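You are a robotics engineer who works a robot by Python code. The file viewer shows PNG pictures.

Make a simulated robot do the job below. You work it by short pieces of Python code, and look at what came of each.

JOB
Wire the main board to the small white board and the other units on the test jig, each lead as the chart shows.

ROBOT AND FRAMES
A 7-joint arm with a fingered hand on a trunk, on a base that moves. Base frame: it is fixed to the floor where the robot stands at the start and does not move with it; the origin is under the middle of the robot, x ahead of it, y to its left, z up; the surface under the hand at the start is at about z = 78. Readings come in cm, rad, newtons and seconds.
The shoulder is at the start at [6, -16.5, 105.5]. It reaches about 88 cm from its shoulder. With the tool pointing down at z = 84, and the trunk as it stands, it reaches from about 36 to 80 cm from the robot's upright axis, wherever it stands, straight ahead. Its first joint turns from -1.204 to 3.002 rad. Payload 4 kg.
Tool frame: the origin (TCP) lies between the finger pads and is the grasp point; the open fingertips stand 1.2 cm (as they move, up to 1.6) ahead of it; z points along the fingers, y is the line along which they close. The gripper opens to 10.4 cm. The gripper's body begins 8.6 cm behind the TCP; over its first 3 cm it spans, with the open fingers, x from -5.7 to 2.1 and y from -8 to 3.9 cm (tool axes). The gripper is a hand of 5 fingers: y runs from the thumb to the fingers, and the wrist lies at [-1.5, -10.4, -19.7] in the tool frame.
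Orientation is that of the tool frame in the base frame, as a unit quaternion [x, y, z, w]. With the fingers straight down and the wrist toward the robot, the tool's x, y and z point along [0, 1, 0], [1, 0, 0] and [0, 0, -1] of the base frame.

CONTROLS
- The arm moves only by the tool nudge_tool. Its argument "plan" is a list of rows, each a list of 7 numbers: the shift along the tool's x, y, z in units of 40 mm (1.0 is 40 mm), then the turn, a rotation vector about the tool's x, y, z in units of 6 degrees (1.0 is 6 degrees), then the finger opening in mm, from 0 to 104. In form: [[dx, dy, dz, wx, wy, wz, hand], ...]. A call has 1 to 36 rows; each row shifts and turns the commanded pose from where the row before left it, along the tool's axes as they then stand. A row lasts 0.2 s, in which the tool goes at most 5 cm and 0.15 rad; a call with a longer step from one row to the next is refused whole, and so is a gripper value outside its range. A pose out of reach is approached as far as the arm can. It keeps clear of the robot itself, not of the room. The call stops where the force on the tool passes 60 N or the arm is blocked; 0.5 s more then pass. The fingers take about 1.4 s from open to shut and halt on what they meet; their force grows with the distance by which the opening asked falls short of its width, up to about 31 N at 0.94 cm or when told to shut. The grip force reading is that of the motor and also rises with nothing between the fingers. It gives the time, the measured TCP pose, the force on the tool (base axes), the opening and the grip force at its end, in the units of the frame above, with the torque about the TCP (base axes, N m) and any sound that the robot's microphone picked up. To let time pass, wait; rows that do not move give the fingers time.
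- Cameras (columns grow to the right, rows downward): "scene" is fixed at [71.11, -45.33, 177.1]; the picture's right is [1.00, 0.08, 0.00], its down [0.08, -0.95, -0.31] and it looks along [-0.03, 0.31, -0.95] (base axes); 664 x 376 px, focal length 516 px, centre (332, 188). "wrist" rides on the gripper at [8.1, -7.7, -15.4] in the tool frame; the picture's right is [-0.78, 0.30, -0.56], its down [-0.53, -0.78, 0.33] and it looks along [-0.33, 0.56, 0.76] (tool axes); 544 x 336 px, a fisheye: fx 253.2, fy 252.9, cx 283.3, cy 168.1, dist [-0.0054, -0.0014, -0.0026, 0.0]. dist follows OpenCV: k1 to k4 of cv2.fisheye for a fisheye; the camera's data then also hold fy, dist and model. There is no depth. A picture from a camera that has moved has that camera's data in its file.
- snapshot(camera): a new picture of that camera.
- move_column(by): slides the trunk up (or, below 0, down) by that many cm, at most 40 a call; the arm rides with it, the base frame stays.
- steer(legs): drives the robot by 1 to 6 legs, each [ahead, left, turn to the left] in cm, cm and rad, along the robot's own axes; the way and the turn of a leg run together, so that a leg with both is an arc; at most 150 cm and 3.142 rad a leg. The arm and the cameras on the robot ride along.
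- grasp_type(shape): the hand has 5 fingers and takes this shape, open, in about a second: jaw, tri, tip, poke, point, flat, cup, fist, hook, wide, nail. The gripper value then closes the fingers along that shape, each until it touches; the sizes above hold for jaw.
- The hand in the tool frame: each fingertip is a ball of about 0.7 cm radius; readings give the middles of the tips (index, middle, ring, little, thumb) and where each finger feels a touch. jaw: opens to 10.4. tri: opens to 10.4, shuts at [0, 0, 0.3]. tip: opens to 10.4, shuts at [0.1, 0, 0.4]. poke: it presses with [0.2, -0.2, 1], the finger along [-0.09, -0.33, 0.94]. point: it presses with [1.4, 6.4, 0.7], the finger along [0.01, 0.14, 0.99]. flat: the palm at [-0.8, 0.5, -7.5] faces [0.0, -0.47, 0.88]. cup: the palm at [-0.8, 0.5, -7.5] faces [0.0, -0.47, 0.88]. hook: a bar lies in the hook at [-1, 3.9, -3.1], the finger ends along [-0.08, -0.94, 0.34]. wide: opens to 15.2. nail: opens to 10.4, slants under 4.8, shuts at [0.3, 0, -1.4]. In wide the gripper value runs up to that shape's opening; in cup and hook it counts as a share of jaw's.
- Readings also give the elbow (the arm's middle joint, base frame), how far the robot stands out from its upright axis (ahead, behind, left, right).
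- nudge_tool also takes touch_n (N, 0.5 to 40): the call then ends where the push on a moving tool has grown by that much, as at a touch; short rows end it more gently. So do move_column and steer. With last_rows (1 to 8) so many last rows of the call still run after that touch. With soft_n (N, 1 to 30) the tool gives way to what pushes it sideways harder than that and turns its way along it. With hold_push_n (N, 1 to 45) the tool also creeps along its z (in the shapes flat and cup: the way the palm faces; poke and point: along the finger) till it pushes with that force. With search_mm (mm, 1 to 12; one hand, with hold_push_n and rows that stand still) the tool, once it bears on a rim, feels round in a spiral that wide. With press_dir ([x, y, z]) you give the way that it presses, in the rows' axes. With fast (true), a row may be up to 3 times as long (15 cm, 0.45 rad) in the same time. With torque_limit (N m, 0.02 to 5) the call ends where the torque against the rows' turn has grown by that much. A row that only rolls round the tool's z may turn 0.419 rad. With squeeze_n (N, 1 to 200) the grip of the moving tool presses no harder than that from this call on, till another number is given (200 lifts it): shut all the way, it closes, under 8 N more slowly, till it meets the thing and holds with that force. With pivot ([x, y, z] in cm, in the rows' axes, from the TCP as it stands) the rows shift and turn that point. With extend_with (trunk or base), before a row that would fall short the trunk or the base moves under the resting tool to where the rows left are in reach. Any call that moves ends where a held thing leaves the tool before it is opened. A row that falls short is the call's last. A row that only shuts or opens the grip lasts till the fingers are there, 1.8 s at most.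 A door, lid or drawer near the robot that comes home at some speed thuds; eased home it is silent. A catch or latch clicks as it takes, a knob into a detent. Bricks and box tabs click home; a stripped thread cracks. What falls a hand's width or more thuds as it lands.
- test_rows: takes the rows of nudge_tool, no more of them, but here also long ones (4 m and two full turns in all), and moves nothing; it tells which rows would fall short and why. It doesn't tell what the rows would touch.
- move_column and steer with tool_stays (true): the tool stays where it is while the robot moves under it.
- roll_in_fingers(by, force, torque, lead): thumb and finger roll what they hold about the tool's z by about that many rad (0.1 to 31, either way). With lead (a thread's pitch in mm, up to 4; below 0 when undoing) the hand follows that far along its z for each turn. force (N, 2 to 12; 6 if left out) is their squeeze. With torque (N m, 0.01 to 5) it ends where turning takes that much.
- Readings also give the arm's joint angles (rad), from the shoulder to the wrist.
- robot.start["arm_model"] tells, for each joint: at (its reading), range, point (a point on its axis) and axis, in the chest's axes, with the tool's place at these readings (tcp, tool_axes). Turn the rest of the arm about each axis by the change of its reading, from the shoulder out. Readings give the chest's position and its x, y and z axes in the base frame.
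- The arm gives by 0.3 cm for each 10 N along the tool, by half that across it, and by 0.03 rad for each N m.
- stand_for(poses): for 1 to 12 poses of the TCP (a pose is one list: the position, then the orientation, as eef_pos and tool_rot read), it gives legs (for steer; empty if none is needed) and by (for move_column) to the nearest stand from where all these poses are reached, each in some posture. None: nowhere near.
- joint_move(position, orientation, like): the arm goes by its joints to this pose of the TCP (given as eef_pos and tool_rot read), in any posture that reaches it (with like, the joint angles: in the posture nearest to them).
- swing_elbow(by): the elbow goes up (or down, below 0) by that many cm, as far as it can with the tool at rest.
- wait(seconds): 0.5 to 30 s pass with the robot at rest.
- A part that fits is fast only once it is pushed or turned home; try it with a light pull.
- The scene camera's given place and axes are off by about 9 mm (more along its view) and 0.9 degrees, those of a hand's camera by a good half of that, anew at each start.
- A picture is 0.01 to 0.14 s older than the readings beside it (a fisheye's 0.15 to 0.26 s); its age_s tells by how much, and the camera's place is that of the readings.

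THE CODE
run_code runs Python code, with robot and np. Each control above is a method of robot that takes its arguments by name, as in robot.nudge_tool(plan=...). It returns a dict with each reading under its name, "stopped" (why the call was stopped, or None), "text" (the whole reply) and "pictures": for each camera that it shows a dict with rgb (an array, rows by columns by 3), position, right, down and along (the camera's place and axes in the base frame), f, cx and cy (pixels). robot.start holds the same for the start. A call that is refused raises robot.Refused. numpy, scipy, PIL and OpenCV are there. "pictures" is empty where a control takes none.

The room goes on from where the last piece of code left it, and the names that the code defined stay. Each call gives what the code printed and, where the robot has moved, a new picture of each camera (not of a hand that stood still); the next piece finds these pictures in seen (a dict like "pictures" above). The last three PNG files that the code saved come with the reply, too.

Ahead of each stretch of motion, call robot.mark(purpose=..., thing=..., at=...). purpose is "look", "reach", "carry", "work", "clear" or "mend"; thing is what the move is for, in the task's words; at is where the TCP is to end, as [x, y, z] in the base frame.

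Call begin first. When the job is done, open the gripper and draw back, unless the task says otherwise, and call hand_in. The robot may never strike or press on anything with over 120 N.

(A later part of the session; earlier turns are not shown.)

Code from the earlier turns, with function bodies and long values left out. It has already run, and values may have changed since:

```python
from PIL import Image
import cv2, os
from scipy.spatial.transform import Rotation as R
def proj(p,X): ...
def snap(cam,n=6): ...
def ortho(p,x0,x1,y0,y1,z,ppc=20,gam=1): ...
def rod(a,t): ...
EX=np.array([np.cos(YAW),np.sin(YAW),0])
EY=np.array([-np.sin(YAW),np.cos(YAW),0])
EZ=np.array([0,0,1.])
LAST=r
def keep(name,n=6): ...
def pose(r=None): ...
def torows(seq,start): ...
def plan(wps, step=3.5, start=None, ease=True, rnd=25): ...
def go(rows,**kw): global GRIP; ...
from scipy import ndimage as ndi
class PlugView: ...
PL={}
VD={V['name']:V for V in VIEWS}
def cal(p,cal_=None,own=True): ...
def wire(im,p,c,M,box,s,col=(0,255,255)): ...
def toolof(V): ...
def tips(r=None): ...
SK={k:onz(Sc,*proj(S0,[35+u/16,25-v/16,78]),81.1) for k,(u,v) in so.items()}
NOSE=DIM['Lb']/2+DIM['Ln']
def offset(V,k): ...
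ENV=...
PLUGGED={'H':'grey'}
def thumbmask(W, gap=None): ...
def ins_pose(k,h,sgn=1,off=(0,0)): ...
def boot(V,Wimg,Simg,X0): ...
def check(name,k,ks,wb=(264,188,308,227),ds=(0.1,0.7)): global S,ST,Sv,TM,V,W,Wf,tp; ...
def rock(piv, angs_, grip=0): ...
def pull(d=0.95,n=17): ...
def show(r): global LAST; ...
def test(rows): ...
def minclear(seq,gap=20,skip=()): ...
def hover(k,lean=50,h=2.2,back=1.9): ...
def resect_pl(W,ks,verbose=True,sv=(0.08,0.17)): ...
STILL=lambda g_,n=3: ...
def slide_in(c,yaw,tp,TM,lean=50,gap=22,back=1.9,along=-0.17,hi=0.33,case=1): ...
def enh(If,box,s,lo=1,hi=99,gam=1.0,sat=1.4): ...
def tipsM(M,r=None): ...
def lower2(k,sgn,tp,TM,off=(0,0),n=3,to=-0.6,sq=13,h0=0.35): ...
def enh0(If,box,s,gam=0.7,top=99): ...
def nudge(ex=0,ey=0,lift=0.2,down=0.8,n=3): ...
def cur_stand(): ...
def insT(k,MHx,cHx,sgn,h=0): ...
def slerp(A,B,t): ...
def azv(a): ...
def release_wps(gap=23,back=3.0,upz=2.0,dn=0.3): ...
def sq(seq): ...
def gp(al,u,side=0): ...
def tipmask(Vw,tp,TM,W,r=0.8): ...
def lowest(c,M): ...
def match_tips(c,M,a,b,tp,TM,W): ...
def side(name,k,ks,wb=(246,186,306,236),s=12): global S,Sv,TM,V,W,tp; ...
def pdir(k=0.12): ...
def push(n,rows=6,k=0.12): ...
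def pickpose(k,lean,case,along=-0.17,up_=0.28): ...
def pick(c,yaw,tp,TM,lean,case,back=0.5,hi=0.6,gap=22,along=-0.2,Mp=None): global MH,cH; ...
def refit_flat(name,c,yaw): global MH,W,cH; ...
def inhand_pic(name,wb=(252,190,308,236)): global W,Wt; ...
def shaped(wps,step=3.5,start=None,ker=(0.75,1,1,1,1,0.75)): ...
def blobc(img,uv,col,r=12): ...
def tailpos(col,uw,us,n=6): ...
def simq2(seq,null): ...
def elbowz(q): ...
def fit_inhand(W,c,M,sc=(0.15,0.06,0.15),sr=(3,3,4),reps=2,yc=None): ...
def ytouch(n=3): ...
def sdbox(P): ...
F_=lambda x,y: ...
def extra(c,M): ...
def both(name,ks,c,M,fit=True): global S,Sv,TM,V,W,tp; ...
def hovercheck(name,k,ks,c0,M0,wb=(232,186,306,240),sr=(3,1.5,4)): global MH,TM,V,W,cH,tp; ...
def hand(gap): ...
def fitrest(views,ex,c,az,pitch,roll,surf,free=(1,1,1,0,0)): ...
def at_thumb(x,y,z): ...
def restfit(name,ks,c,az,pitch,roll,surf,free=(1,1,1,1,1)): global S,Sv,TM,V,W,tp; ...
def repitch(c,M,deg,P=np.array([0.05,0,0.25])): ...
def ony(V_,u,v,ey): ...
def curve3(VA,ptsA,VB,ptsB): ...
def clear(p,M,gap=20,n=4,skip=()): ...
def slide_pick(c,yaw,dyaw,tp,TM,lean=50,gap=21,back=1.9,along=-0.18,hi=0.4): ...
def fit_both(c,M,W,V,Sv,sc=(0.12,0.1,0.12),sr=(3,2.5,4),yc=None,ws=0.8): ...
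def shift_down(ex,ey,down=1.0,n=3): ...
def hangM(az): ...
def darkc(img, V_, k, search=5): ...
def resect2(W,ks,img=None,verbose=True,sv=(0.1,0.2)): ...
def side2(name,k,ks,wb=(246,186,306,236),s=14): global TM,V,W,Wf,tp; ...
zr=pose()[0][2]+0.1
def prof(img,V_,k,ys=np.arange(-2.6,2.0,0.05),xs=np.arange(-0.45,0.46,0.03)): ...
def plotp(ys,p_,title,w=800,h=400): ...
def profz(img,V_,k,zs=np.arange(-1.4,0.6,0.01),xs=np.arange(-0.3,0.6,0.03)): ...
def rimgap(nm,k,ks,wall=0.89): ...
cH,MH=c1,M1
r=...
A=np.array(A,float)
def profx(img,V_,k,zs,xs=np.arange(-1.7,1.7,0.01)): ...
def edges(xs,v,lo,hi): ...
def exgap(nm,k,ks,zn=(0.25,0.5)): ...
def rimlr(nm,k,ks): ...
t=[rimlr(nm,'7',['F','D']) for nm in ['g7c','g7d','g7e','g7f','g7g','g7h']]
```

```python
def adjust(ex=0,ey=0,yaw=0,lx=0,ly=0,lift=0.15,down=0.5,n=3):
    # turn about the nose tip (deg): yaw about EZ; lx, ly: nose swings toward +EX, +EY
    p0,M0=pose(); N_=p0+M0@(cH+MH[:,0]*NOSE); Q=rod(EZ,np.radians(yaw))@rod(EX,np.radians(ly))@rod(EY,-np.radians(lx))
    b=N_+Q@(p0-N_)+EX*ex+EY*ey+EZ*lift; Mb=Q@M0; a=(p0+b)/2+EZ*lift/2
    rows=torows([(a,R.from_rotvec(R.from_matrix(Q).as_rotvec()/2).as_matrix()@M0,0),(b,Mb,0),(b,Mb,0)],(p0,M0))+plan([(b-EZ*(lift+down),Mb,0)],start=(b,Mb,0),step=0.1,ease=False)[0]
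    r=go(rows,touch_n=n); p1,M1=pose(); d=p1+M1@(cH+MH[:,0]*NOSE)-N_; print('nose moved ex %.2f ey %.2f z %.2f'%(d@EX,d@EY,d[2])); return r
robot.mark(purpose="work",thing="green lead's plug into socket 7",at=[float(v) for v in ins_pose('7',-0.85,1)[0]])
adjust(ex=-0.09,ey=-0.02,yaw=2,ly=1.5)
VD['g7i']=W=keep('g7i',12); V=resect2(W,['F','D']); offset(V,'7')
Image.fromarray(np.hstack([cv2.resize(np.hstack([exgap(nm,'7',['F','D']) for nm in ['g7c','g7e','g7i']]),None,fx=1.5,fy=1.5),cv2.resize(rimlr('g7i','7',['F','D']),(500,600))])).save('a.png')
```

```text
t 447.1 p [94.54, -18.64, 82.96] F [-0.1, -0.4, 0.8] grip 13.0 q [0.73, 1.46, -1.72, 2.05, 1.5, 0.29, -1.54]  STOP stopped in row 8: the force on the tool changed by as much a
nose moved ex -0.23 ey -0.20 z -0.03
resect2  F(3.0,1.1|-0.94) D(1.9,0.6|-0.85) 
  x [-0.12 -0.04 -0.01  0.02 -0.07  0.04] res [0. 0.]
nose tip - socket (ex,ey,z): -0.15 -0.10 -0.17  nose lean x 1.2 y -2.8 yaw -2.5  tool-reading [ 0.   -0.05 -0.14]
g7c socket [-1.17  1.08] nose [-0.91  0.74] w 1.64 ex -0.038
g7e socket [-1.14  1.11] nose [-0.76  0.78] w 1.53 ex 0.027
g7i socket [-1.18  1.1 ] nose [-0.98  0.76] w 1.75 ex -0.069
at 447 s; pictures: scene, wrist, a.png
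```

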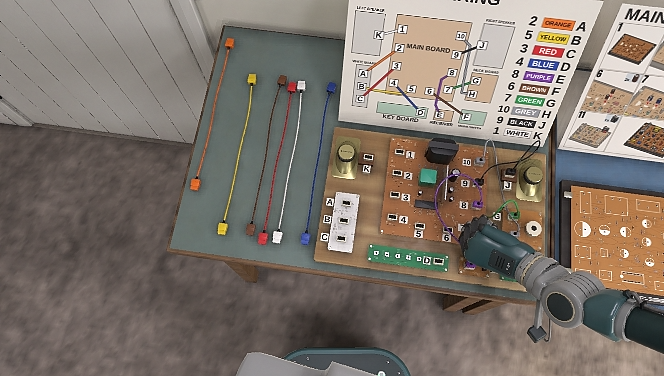

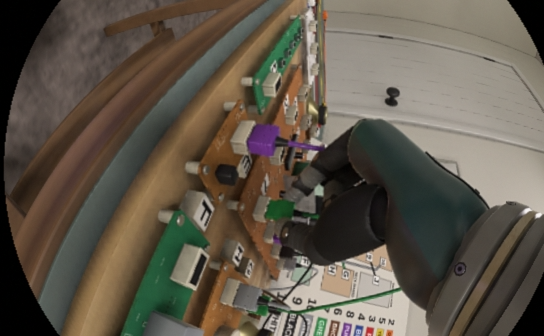

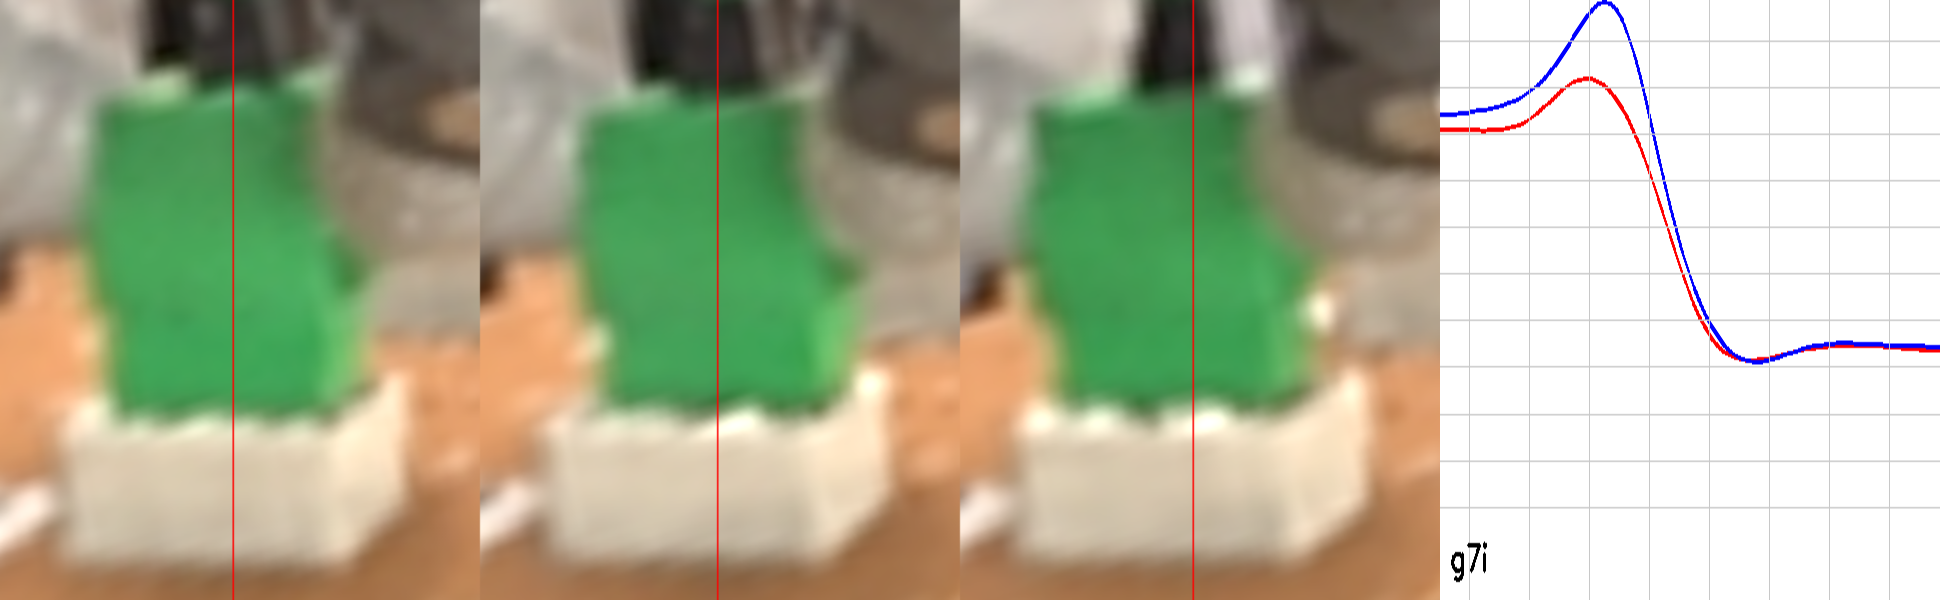

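```python
def push2(n,rows=6,ex=0,ey=0):
    p0,M0=pose(); d=-EZ+ex*EX+ey*EY; d/=np.linalg.norm(d)
    r=go([[0]*7]*rows,hold_push_n=n,press_dir=[float(v) for v in M0.T@d]); d=pose()[0]-p0; print('push %g: depth %.2f moved ex %.2f ey %.2f dz %.2f'%(n,pose()[0][2]-zr,d@EX,d@EY,d[2])); return r
push2(8,6,0.2,0.2)
VD['g7j']=W=keep('g7j',12); V=resect2(W,['F','D']); offset(V,'7')
Image.fromarray(np.hstack([cv2.resize(np.hstack([exgap(nm,'7',['F','D']) for nm in ['g7f','g7i','g7j']]),None,fx=1.5,fy=1.5),cv2.resize(rimlr('g7j','7',['F','D']),(500,600))])).save('a.png')
```

```text
t 448.6 p [94.57, -18.49, 82.7] F [-2.8, -0.4, 7.5] grip 12.9 q [0.72, 1.45, -1.72, 2.03, 1.46, 0.3, -1.5]  
push 8: depth -0.39 moved ex 0.02 ey 0.15 dz -0.26
resect2  F(3.2,1.6|-0.93) D(2.2,0.2|-0.82) 
  x [-0.14 -0.04  0.05 -0.01 -0.08  0.04] res [0.1 0.1]
nose tip - socket (ex,ey,z): -0.15 0.10 -0.47  nose lean x 1.0 y -2.5 yaw -2.4  tool-reading [-0.02 -0.01 -0.18]
g7f socket [-1.14  1.08] nose [-0.8   0.77] w 1.57 ex 0.014
g7i socket [-1.18  1.1 ] nose [-0.98  0.76] w 1.75 ex -0.069
g7j socket [-1.19  1.11] nose [-0.98  0.8 ] w 1.78 ex -0.048
at 449 s; pictures: scene, wrist, a.png
```

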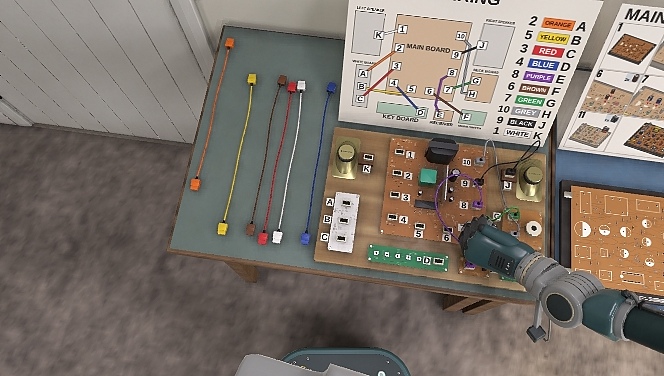

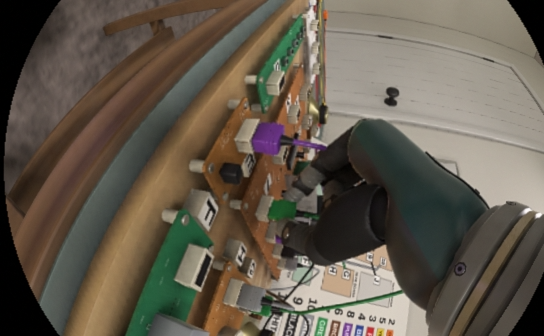

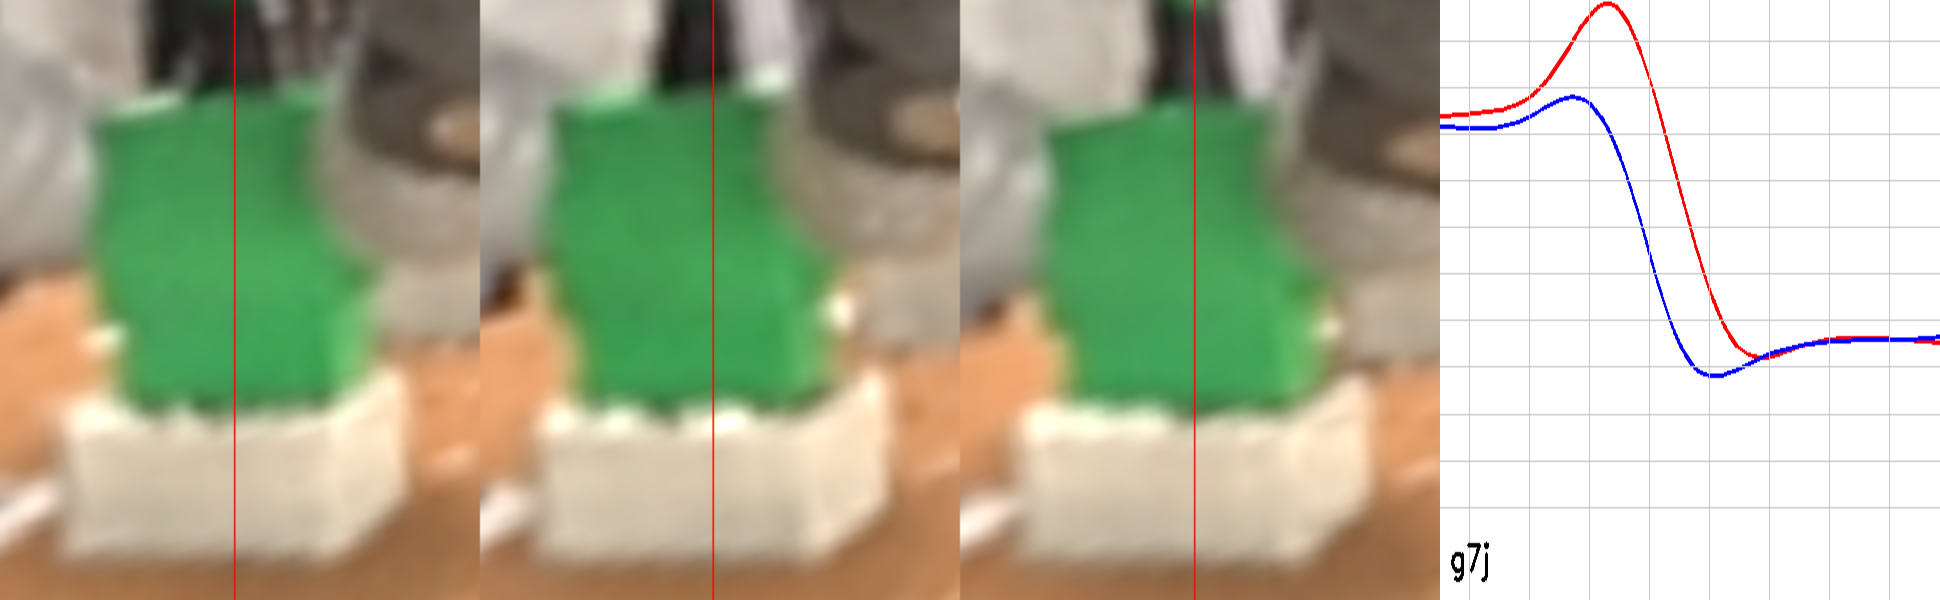

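```python
def pushturn(n,lx=0,ly=0,yaw=0,nr=4,still=4,ex=0,ey=0):
    p0,M0=pose(); N_=p0+M0@(cH+MH[:,0]*(NOSE-0.2)); seq=[]
    for t in np.arange(1,nr+1)/nr:
        Q=rod(EZ,np.radians(yaw*t))@rod(EX,np.radians(ly*t))@rod(EY,-np.radians(lx*t)); seq.append((N_+Q@(p0-N_),Q@M0,0))
    d=-EZ+ex*EX+ey*EY; d/=np.linalg.norm(d)
    r=go(torows(seq,(p0,M0))+STILL(0,still),hold_push_n=n,press_dir=[float(v) for v in M0.T@d]); d=pose()[0]-p0; print('push %g: depth %.2f moved ex %.2f ey %.2f dz %.2f'%(n,pose()[0][2]-zr,d@EX,d@EY,d[2])); return r
print(rod(EY,-np.radians(-5))@(-EZ)@EX)
pushturn(11.5,lx=-5,ey=0.05)
VD['g7k']=W=keep('g7k',12); V=resect2(W,['F','D']); offset(V,'7')
Image.fromarray(cv2.resize(np.hstack([exgap(nm,'7',['F','D']) for nm in ['g7i','g7j','g7k']]),None,fx=1.5,fy=1.5)).save('a.png')
```

```text
-0.08715574274765815
t 450.4 p [94.69, -18.45, 82.44] F [-2.5, -0.9, 11.3] grip 13.1 q [0.73, 1.44, -1.76, 1.98, 1.19, 0.39, -1.2]  
push 11.5: depth -0.65 moved ex 0.12 ey 0.05 dz -0.26
resect2  F(1.8,1.2|-0.92) D(1.1,0.4|-0.78) 
  x [-0.07 -0.04  0.03  0.01 -0.05  0.02] res [0. 0.]
nose tip - socket (ex,ey,z): -0.22 0.15 -0.62  nose lean x -4.2 y -2.3 yaw -2.3  tool-reading [-0.04 -0.01 -0.09]
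g7i socket [-1.18  1.1 ] nose [-0.98  0.76] w 1.75 ex -0.069
g7j socket [-1.19  1.11] nose [-0.98  0.8 ] w 1.78 ex -0.048
g7k socket [-1.17  1.14] nose [-1.12  0.82] w 1.94 ex -0.133
at 450 s; pictures: scene, wrist, a.png
```

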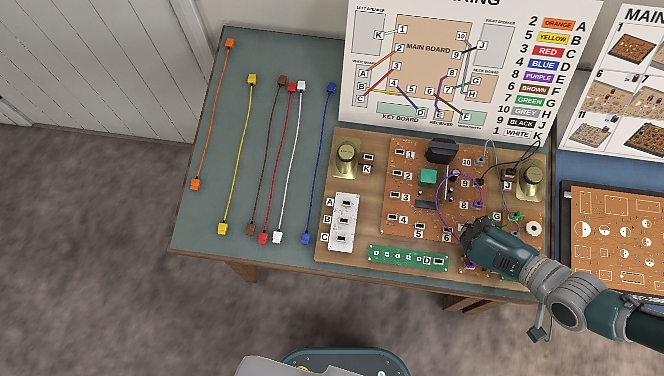

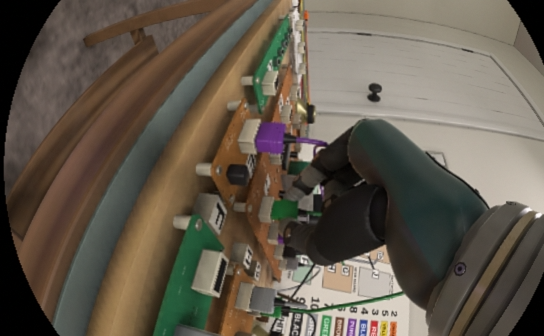

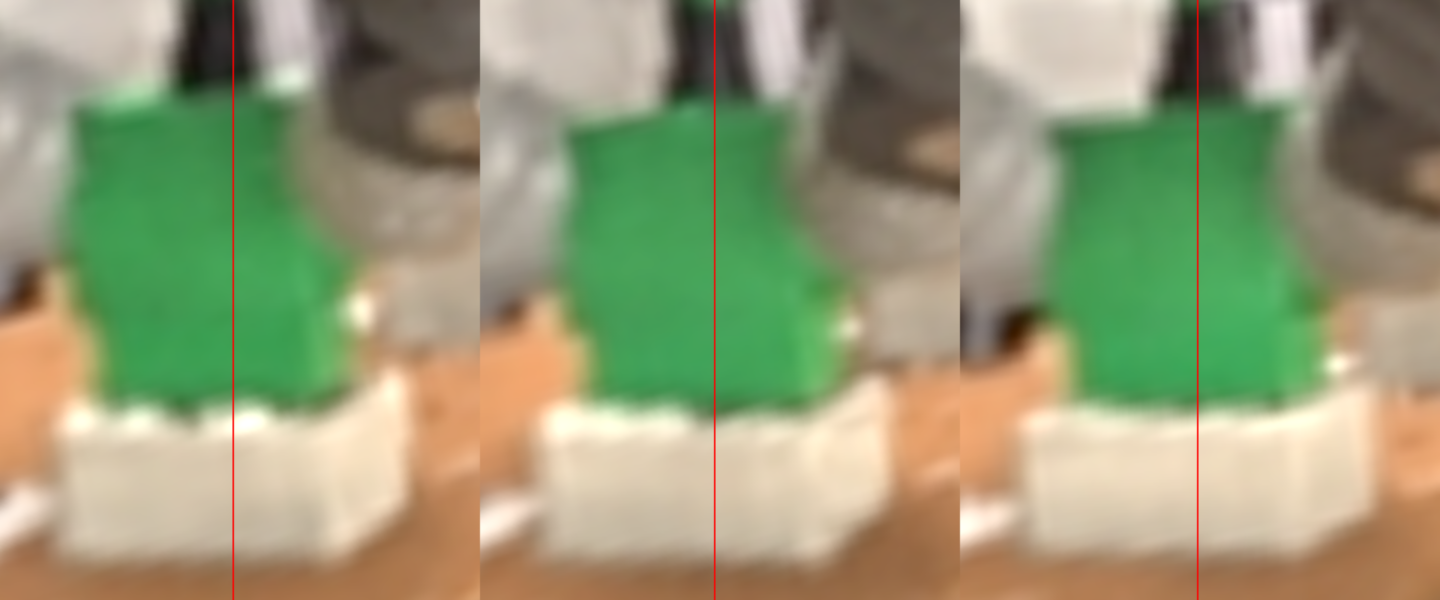

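```python
def sockmask(V_,k):
    m=np.zeros((336,544),np.uint8); P=[SK[k]+EX*a*0.92+EY*b*.51+EZ*z for a in(-1,1) for b in(-1,1) for z in(0.05,-0.9)]
    cv2.fillConvexPoly(m,cv2.convexHull(np.round(proj(V_,np.array(P))).astype(np.int32)),1); return m>0
def tiltfit(nm,k,ks,sgn=1,inits=((0,0),(0,-10),(0,8))):
    Wx=VD[nm]; Vx=resect2(Wx,ks,verbose=False); tp_,TM_=toolof(Vx); ex=thumbmask(Wx)|tipmask(Vx,tp_,TM_,Wx,0.75)|sockmask(Vx,k)
    Mp=np.stack([-EZ,sgn*EX,np.cross(-EZ,sgn*EX)],1)
    def un(x):
        M=rod(EZ,np.radians(x[4]))@rod(EX,np.radians(x[3]))@rod(EY,-np.radians(x[2]))@Mp; return SK[k]+EX*x[0]+EZ*x[1]-M[:,0]*NOSE,M
    out=[]
    for lx,ly in inits:
        x=np.array([0,-0.15,lx,ly,0.]); sg=np.array([.1,.4,15,15,3]); h=np.array([.04,.04,2,2,2])
        for rep in range(3):
            pv=PlugView(Vx,*un(x),0.7,pad=2,excl=ex)
            for it in range(4):
                r0=pv.res(*un(x)); e=np.sqrt(np.mean(r0**2)); w=1/(e*3); J=np.stack([(pv.res(*un(x+h*I))-pv.res(*un(x-h*I)))/(2*h@I) for I in np.eye(5)],1)*w
                A=J.T@J+np.diag(1/sg**2); x=x+np.linalg.solve(A,-J.T@(r0*w)-x/sg**2)
        out.append((e,x)); print(nm,'ex,z,lx,ly,yaw',np.round(x,2),'e %.1f'%e,'sd',np.round(np.sqrt(np.diag(np.linalg.inv(A))),2))
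    x=min(out,key=lambda o:o[0])[1]; c,M=un(x); print('tips',[np.round(M.T@(tp_+TM_@Wx['tips'][i]-c),2) for i in(0,4)])
    wb=(252,186,312,236); im=enh0(Wx['rgb'],wb,10,0.75); wire(im,Vx,c,M,wb,10); return im
Image.fromarray(np.hstack([tiltfit(nm,'7',['F','D']) for nm in ['g7i','g7j','g7k']])).save('a.png'); tips()
```

```text
g7i ex,z,lx,ly,yaw [-0.1  -0.05  1.11  0.92 -0.9 ] e 6.8 sd [0.02 0.02 0.89 1.27 2.06]
g7i ex,z,lx,ly,yaw [  0.02   0.05  14.84 -49.14  -0.1 ] e 7.1 sd [0.02 0.03 1.84 2.17 2.14]
g7i ex,z,lx,ly,yaw [-0.09 -0.04  0.81  1.96  0.24] e 6.9 sd [0.02 0.02 0.89 1.32 2.12]
tips [array([-0.09, -1.31,  0.08]), array([-0.22,  1.3 , -0.02])]
g7j ex,z,lx,ly,yaw [ 0.05 -0.15  4.74 -2.02 -0.25] e 6.8 sd [0.03 0.02 1.05 1.64 2.05]
g7j ex,z,lx,ly,yaw [ 0.05 -0.15  5.68 -3.71 -1.04] e 6.8 sd [0.03 0.01 1.09 1.54 2.05]
g7j ex,z,lx,ly,yaw [ 0.05 -0.15  4.39 -1.6   0.53] e 6.7 sd [0.02 0.02 1.03 1.58 2.07]
tips [array([ 0.02, -1.39, -0.09]), array([-0.06,  1.21, -0.11])]
g7k ex,z,lx,ly,yaw [-0.01 -0.2   0.86 -2.2   1.93] e 7.7 sd [0.03 0.01 1.18 1.82 2.62]
g7k ex,z,lx,ly,yaw [-0.01 -0.2   1.52 -3.08  0.88] e 7.6 sd [0.03 0.01 1.07 1.48 2.63]
g7k ex,z,lx,ly,yaw [-0.02 -0.21  0.5  -1.64  1.18] e 7.7 sd [0.03 0.02 1.25 1.89 2.65]
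tips [array([-0.06, -1.31, -0.13]), array([-0.15,  1.18, -0.23])]
tips [-0.02, 1.37, 0.35] [-0.43, -1.08, 0.06] touch [[-0.03, 0.96, 0.33], None, None, None, [-0.36, -0.58, 0.22]]
at 450 s; pictures: a.png
```

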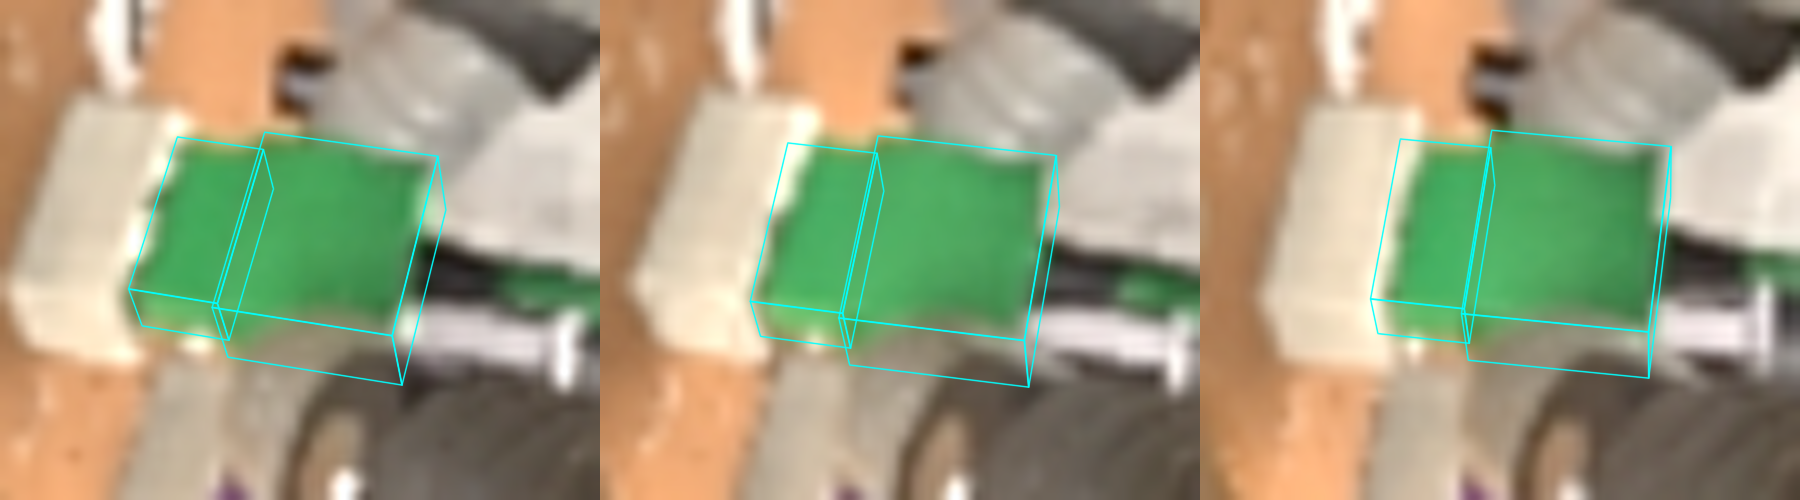

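```python
def pushmove(n,moves,still=3):
    # moves: cumulative (ex,ey,yaw) offsets, one per row, under a steady push
    p0,M0=pose(); seq=[(p0+EX*a+EY*b,rod(EZ,np.radians(y))@M0,0) for a,b,y in moves]
    r=go(torows(seq,(p0,M0))+STILL(0,still),hold_push_n=n,press_dir=[float(v) for v in M0.T@(-EZ)]); d=pose()[0]-p0; print('push %g: depth %.2f moved ex %.2f ey %.2f dz %.2f'%(n,pose()[0][2]-zr,d@EX,d@EY,d[2])); return r
pushmove(11,[(-0.012*i,-0.05*i,-0.6*i) for i in range(1,5)],4); tips()
VD['g7l']=W=keep('g7l',12); V=resect2(W,['F','D']); offset(V,'7')
Image.fromarray(cv2.resize(np.hstack([exgap(nm,'7',['F','D']) for nm in ['g7j','g7k','g7l']]),None,fx=1.5,fy=1.5)).save('a.png')
```

```text
t 452.2 p [94.57, -18.65, 82.26] F [-0.9, 0.3, 9.4] grip 13.3 q [0.69, 1.44, -1.74, 2.0, 1.37, 0.41, -1.37]  
push 11: depth -0.83 moved ex -0.11 ey -0.21 dz -0.18
tips [-0.02, 1.37, 0.35] [-0.43, -1.08, 0.06] touch [[-0.02, 0.99, 0.28], None, None, None, [-0.3, -0.58, 0.13]]
resect2  F(0.2,-1.4|-0.92) D(0.8,-1.2|-0.76) 
  x [-0.02  0.06  0.03 -0.06 -0.07 -0.09] res [0.  0.1]
nose tip - socket (ex,ey,z): -0.21 0.04 -0.74  nose lean x -3.9 y -1.9 yaw -5.1  tool-reading [ 0.06  0.06 -0.03]
g7j socket [-1.19  1.11] nose [-0.98  0.8 ] w 1.78 ex -0.048
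g7k socket [-1.17  1.14] nose [-1.12  0.82] w 1.94 ex -0.133
g7l socket [-1.12  1.11] nose [-1.02  0.84] w 1.86 ex -0.083
at 452 s; pictures: scene, wrist, a.png
```

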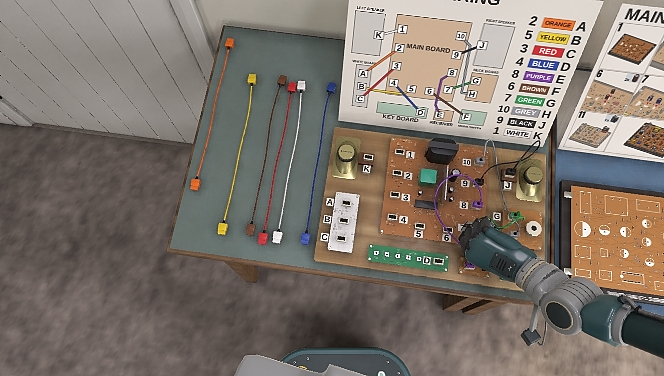

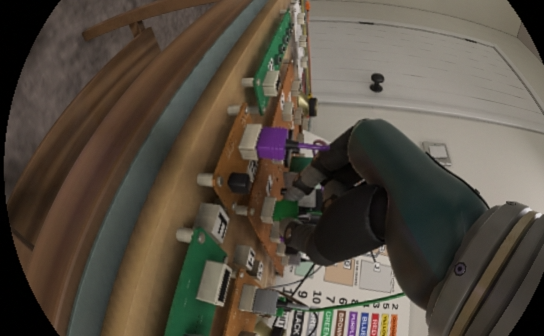

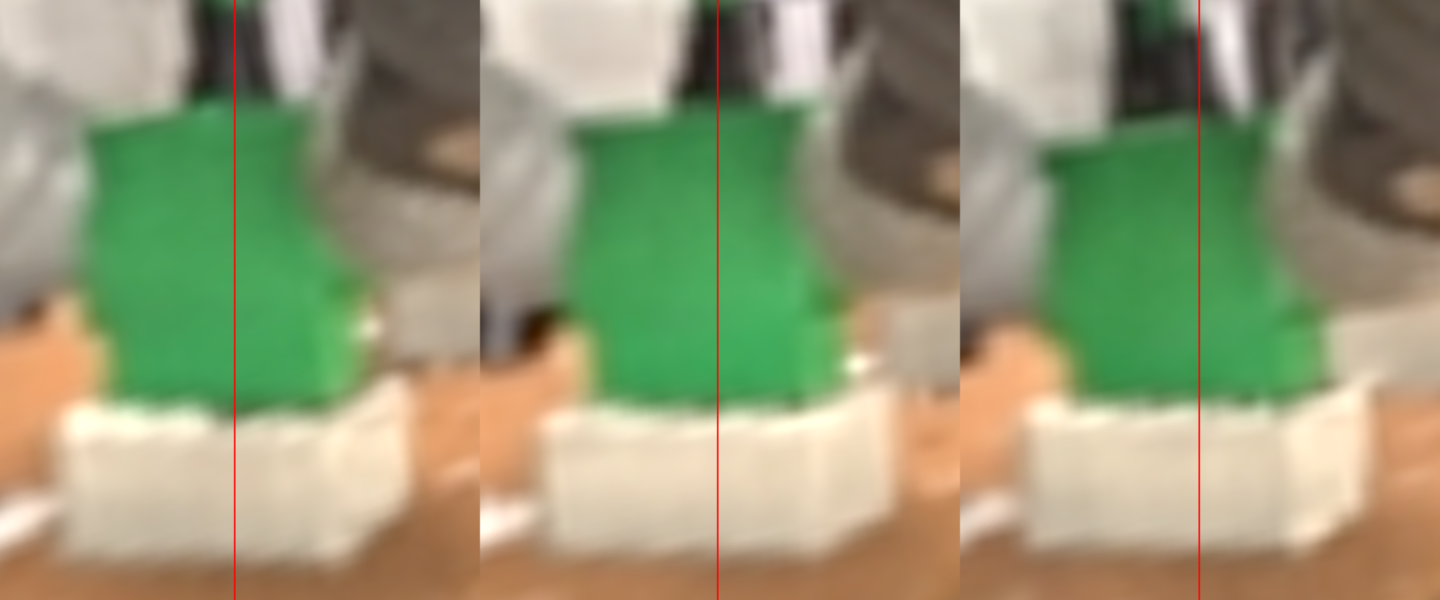

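```python
pushmove(13,[(0.04*i,-0.01*i,0) for i in range(1,4)],6); tips()
VD['g7m']=W=keep('g7m',12); V=resect2(W,['F','D']); offset(V,'7')
Image.fromarray(cv2.resize(np.hstack([exgap(nm,'7',['F','D']) for nm in ['g7k','g7l','g7m']]),None,fx=1.5,fy=1.5)).save('a.png')
```

```text
t 454.2 p [94.69, -18.66, 81.92] F [0.0, -1.5, 10.9] grip 12.9 q [0.69, 1.43, -1.74, 1.98, 1.35, 0.42, -1.34] ['heard: snap'] 
push 13: depth -1.17 moved ex 0.12 ey -0.00 dz -0.34
tips [-0.02, 1.37, 0.35] [-0.43, -1.08, 0.06] touch [[-0.02, 1.02, 0.33], None, None, None, [-0.25, -0.63, 0.11]]
resect2  F(3.9,0.1|-0.90) D(2.0,-0.6|-0.80) 
  x [-0.15  0.01  0.03 -0.07 -0.02  0.14] res [0.1 0.1]
nose tip - socket (ex,ey,z): -0.13 -0.01 -1.22  nose lean x -4.3 y -2.0 yaw -5.1  tool-reading [ 0.04  0.02 -0.17]
g7k socket [-1.17  1.14] nose [-1.12  0.82] w 1.94 ex -0.133
g7l socket [-1.12  1.11] nose [-1.02  0.84] w 1.86 ex -0.083
g7m socket [-1.09  1.14] nose [-0.99  0.53] w 1.53 ex -0.254
at 454 s; pictures: scene, wrist, a.png
```

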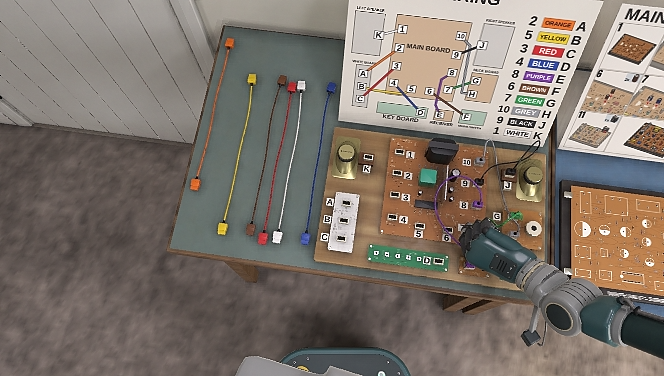

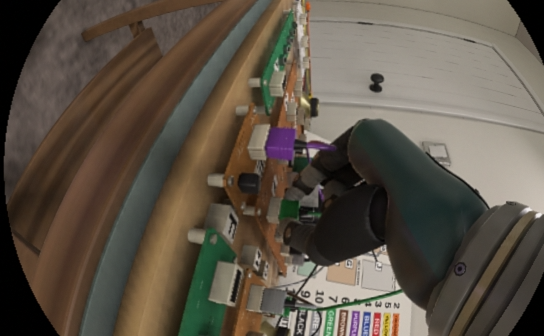

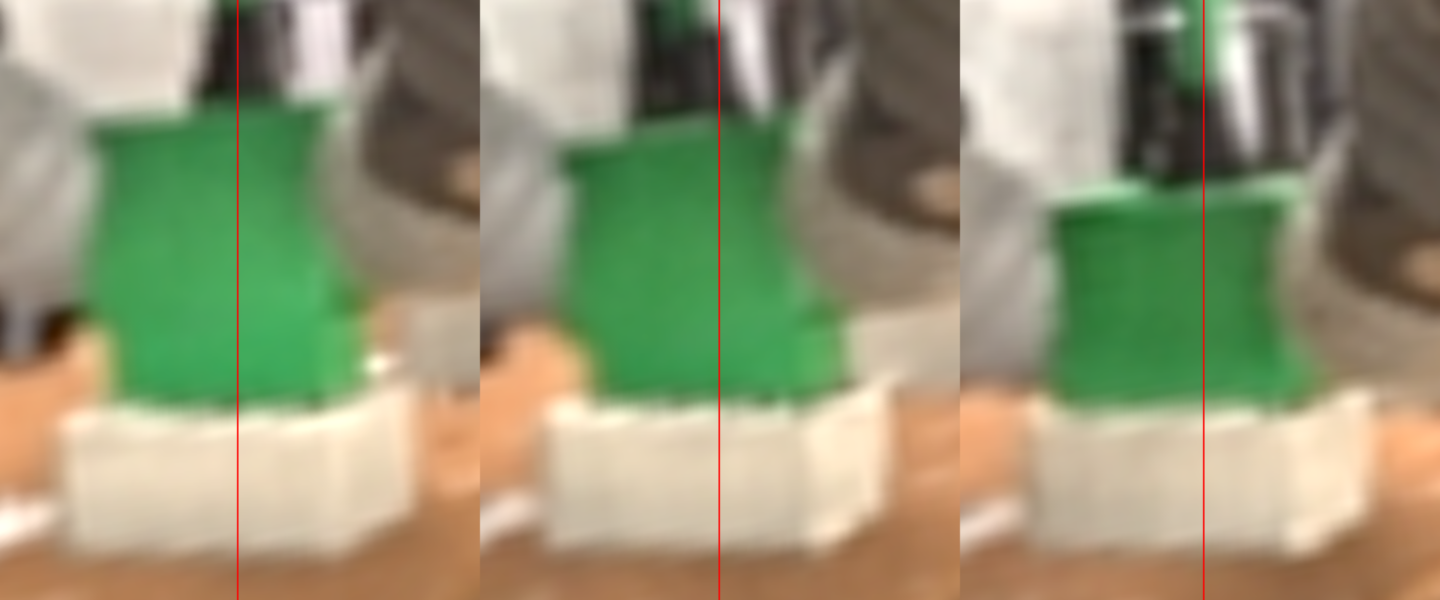

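```python
r=pull(1.0,15); tips(); PLUGGED['7']='green' if isinstance(next(iter(PLUGGED.values())),str) else True; print(PLUGGED)
VD['g7n']=W=keep('g7n',6)
Image.fromarray(cv2.resize(np.hstack([exgap(nm,'7',['F','D']) for nm in ['g7m','g7n']]),None,fx=1.5,fy=1.5)).save('a.png')
```

```text
t 456.1 p [94.85, -18.69, 82.16] F [-3.3, 4.3, -2.4] grip 12.8 q [0.69, 1.45, -1.73, 2.0, 1.36, 0.4, -1.36]  
rose 0.24 []
tips [-0.02, 1.37, 0.35] [-0.09, -1.19, 0.19] touch [[-0.03, 0.88, 0.25], None, None, None, [-0.12, -0.59, 0.25]]
{'H': 'grey', '10': 'grey', '9': 'black', 'J': 'black', '8': 'purple', 'E': 'purple', 'G': 'green', '7': 'green'}
g7m socket [-1.09  1.14] nose [-0.99  0.53] w 1.53 ex -0.254
g7n socket [-1.15  1.12] nose [-0.98  0.58] w 1.56 ex -0.187
at 456 s; pictures: scene, wrist, a.png
```

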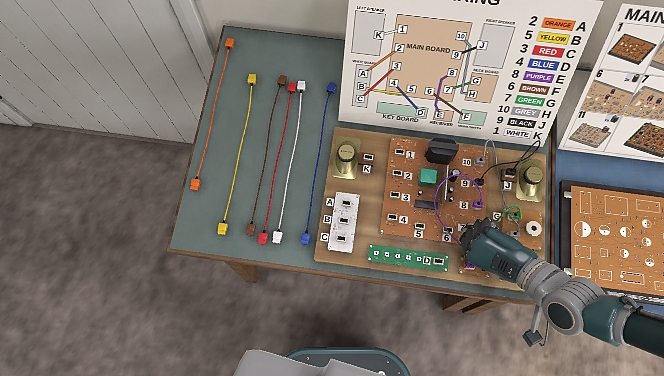

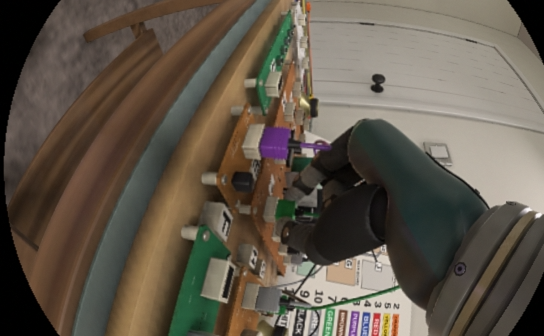

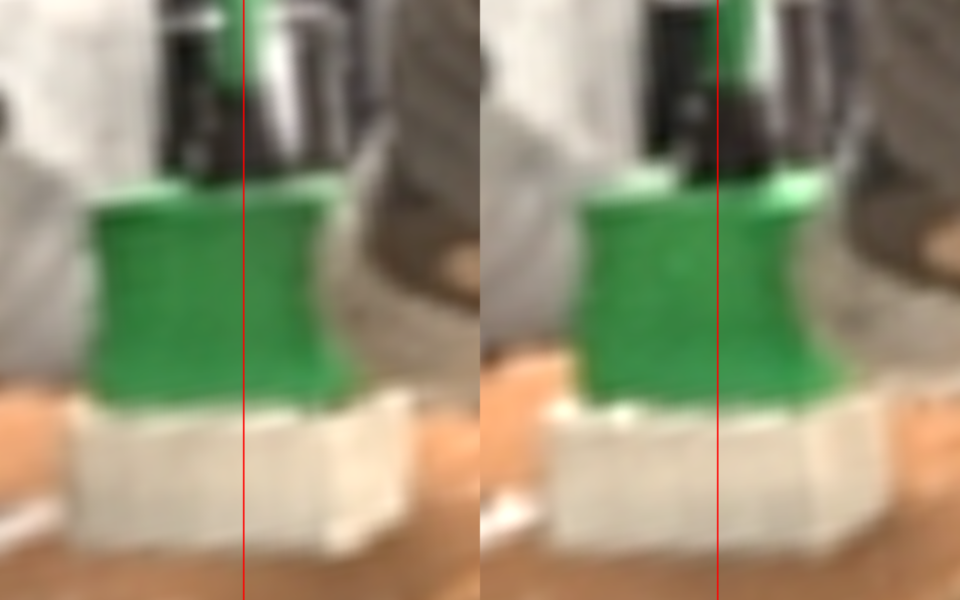

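```python
S=snap('scene',12); Sv=cal(S); S0=S
for k in PL:
    if k.split('_')[0] in ('orange','yellow','brown','red','white','blue'): print(k,PL[k]['c'],round(np.degrees(PL[k]['yaw'])),np.round(proj(Sv,PL[k]['c'])))
o=ortho(Sv,38,108,-34,24,78.6,ppc=24,gam=0.8)
for k in PL:
    c=PL[k]['c']; cv2.circle(o,(int((c[0]-38)*24),int((24-c[1])*24)),3,(0,255,255),-1)
Image.fromarray(o).save('a.png'); print(LAST['text']); print(ENV)
```

```text
orange_f [41.79 19.22 78.58] 87 [229.  44.]
orange_n [ 39.89 -13.11  78.58] -93 [196. 182.]
yellow_f [48.55  9.98 78.56] 87 [254.  84.]
yellow_n [ 46.67 -22.48  78.57] -93 [222. 231.]
brown_f [53.91  9.72 78.56] 87 [279.  87.]
brown_n [ 52.01 -22.77  78.79] -93 [249. 234.]
red_f [56.62  9.52 78.57] 87 [291.  88.]
red_n [ 54.73 -22.98  78.57] -93 [263. 237.]
white_f [59.31  9.38 78.57] 87 [304.  90.]
white_n [ 57.41 -23.09  78.57] -93 [277. 239.]
blue_f [64.67  9.04 78.57] 87 [329.  93.]
blue_n [ 62.79 -23.5   78.57] -93 [304. 243.]
t: 456.1
eef_pos: [94.85, -18.69, 82.16]
tool_rot: [-0.602, 0.685, 0.321, 0.255]
wrist_force: [-3.3, 4.3, -2.4]
mean force: [-2.96, 2.36, -3.25]
wrist_torque: [0.05, -0.03, 0.03]
finger_gap: 1.51
grip_force: 12.8
shape: tip
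fingertips: [[-0.02, 1.37, 0.35], [-0.77, -0.22, -5.92], [-2.55, -0.46, -6.64], [-3.71, -0.47, -7.13], [-0.09, -1.19, 0.19]]
touch: [[-0.03, 0.88, 0.25], -, -, -, [-0.12, -0.59, 0.25]]
joint angles: [0.686, 1.445, -1.731, 2.005, 1.361, 0.401, -1.358]
elbow: [122.17, -45.9, 119.75]
joints allow a turn about the tool's z of: [4.189, -3.84]
trunk travel left (down, up): [-74.2, 16.8]
robot x, y, heading: [73.63, -60.66, 1.66]
stands out: [40.8, 24.0, 24.0, 57.1]
chest position: [73.64, -59.77, 124.75]
chest axes: [[-0.0884, 0.9961, -0.0018], [-0.9961, -0.0883, 0.0034], [0.0033, 0.0021, 1.0]]
{'table': ((73, -3), (36, 27), 78.15), 'jig': ((86.2, -14.3), (21.3, 13.7), 79.3), 'main': ((87.0, -11.5), (9.7, 9.9), 80.35), 'whiteb': ((69.9, -19), (2.3, 5.8), 80.35), 'keyb': ((82.3, -24.9), (7.5, 1.8), 80.35), 'Eb': ((94.5, -25.6), (2.9, 1.7), 80.35), 'Fb': ((103, -25.8), (3.6, 2), 80.35), 'Fsw': ((105.3, -25.8), (1.2, 1), 81.6), 'neckb': ((103.3, -17.5), (3.5, 3.7), 80.35), 'neck': ((105.8, -17.5), (1.5, 1.5), 81.2), 'hs': ((88.75, -10.4), (0.15, 3.6), 83.2), 'capB': ((90.8, -7.8), (0.75, 0.75), 82.2), 'cap1': ((90.13, -13.02), (0.28, 0.28), 81.4), 'cap2': ((90.04, -11.24), (0.3, 0.3), 81.6), 'cap3': ((84, -12.3), (0.3, 0.3), 81.5), 'green': ((85.5, -9.1), (1.6, 1.6), 82.2), 'fly': ((87.7, -4.1), (2.7, 1.6), 85.5), 'ic': ((85.2, -14.4), (2.2, 0.7), 80.8), 'spkR': ((105.8, -7), (1.6, 1.6), 82.2), 'spkL': ((69.3, -5.2), (1.6, 1.6), 82.2), 'coneR': ((105.8, -7), (1.9, 3.2), 80.6), 'coneL': ((69.3, -5.2), (1.9, 3.2), 80.6), 'Jb': ((101.3, -6.8), (1.5, 1.1), 80.35), 'Kb': ((73.7, -5.7), (1.5, 1.1), 80.35), 'nextb': ((135, -18), (24, 11), 81), 'S1': ((np.float64(79.8357157048411), np.float64(-4.0282880034924196)), (0.92, 0.51), 81.1), 'S2': ((np.float64(79.57856168367321), np.float64(-8.523414136961556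)), (0.92, 0.51), 81.1), 'S3': ((np.float64(79.32682523795027), np.float64(-13.0333735838286)), (0.92, 0.51), 81.1), 'S4': ((np.float64(79.06240254608984), np.float64(-17.5200253766981)), (0.92, 0.51), 81.1), 'S5': ((np.float64(84.26936626199168), np.float64(-18.82818705604337)), (0.92, 0.51), 81.1), 'S6': ((np.float64(89.5819442072027), np.float64(-19.12710591836192)), (0.92, 0.51), 81.1), 'S7': ((np.float64(94.62389702589502), np.float64(-18.417769137601443)), (0.92, 0.51), 81.1), 'S8': ((np.float64(94.88626517687774), np.float64(-13.94822716578027)), (0.92, 0.51), 81.1), 'S9': ((np.float64(95.14753655439199), np.float64(-9.468936865166773)), (0.92, 0.51), 81.1), 'S10': ((np.float64(95.40181520754994), np.float64(-4.977676667975282)), (0.92, 0.51), 81.1), 'SK': ((np.float64(73.75076971395369), np.float64(-5.700337773769663)), (0.92, 0.51), 81.1), 'SA': ((np.float64(70.1071586694619), np.float64(-15.482375888864368)), (0.92, 0.51), 81.1), 'SB': ((np.float64(69.91123143945468), np.float64(-18.986480369498878)), (0.92, 0.51), 81.1), 'SC': ((np.float64(69.70565005718409), np.float64(-22.470171350445874)), (0.92, 0.51), 81.1), 'SD': ((np.float64(87.91479134629948), np.float64(-25.27183365218464)), (0.92, 0.51), 81.1), 'SE': ((np.float64(93.61574999547919), np.float64(-25.541075223714884)), (0.92, 0.51), 81.1), 'SF': ((np.float64(101.4010421894669), np.float64(-25.678617722026072)), (0.92, 0.51), 81.1), 'SG': ((np.float64(101.77601392404321), np.float64(-15.671000871965756)), (0.92, 0.51), 81.1), 'SH': ((np.float64(101.60305141094494), np.float64(-19.266456794860442)), (0.92, 0.51), 81.1), 'SJ': ((np.float64(101.30942576950918), np.float64(-6.826942299847804)), (0.92, 0.51), 81.1), 'Klab': ((73.6, -7.85), (0.8, 0.8), 80.35), 'Glab': ((98.6, -15.5), (0.8, 0.8), 80.35), 'Hlab':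 ((98.4, -19.1), (0.8, 0.8), 80.35)}
at 456 s; pictures: a.png
```

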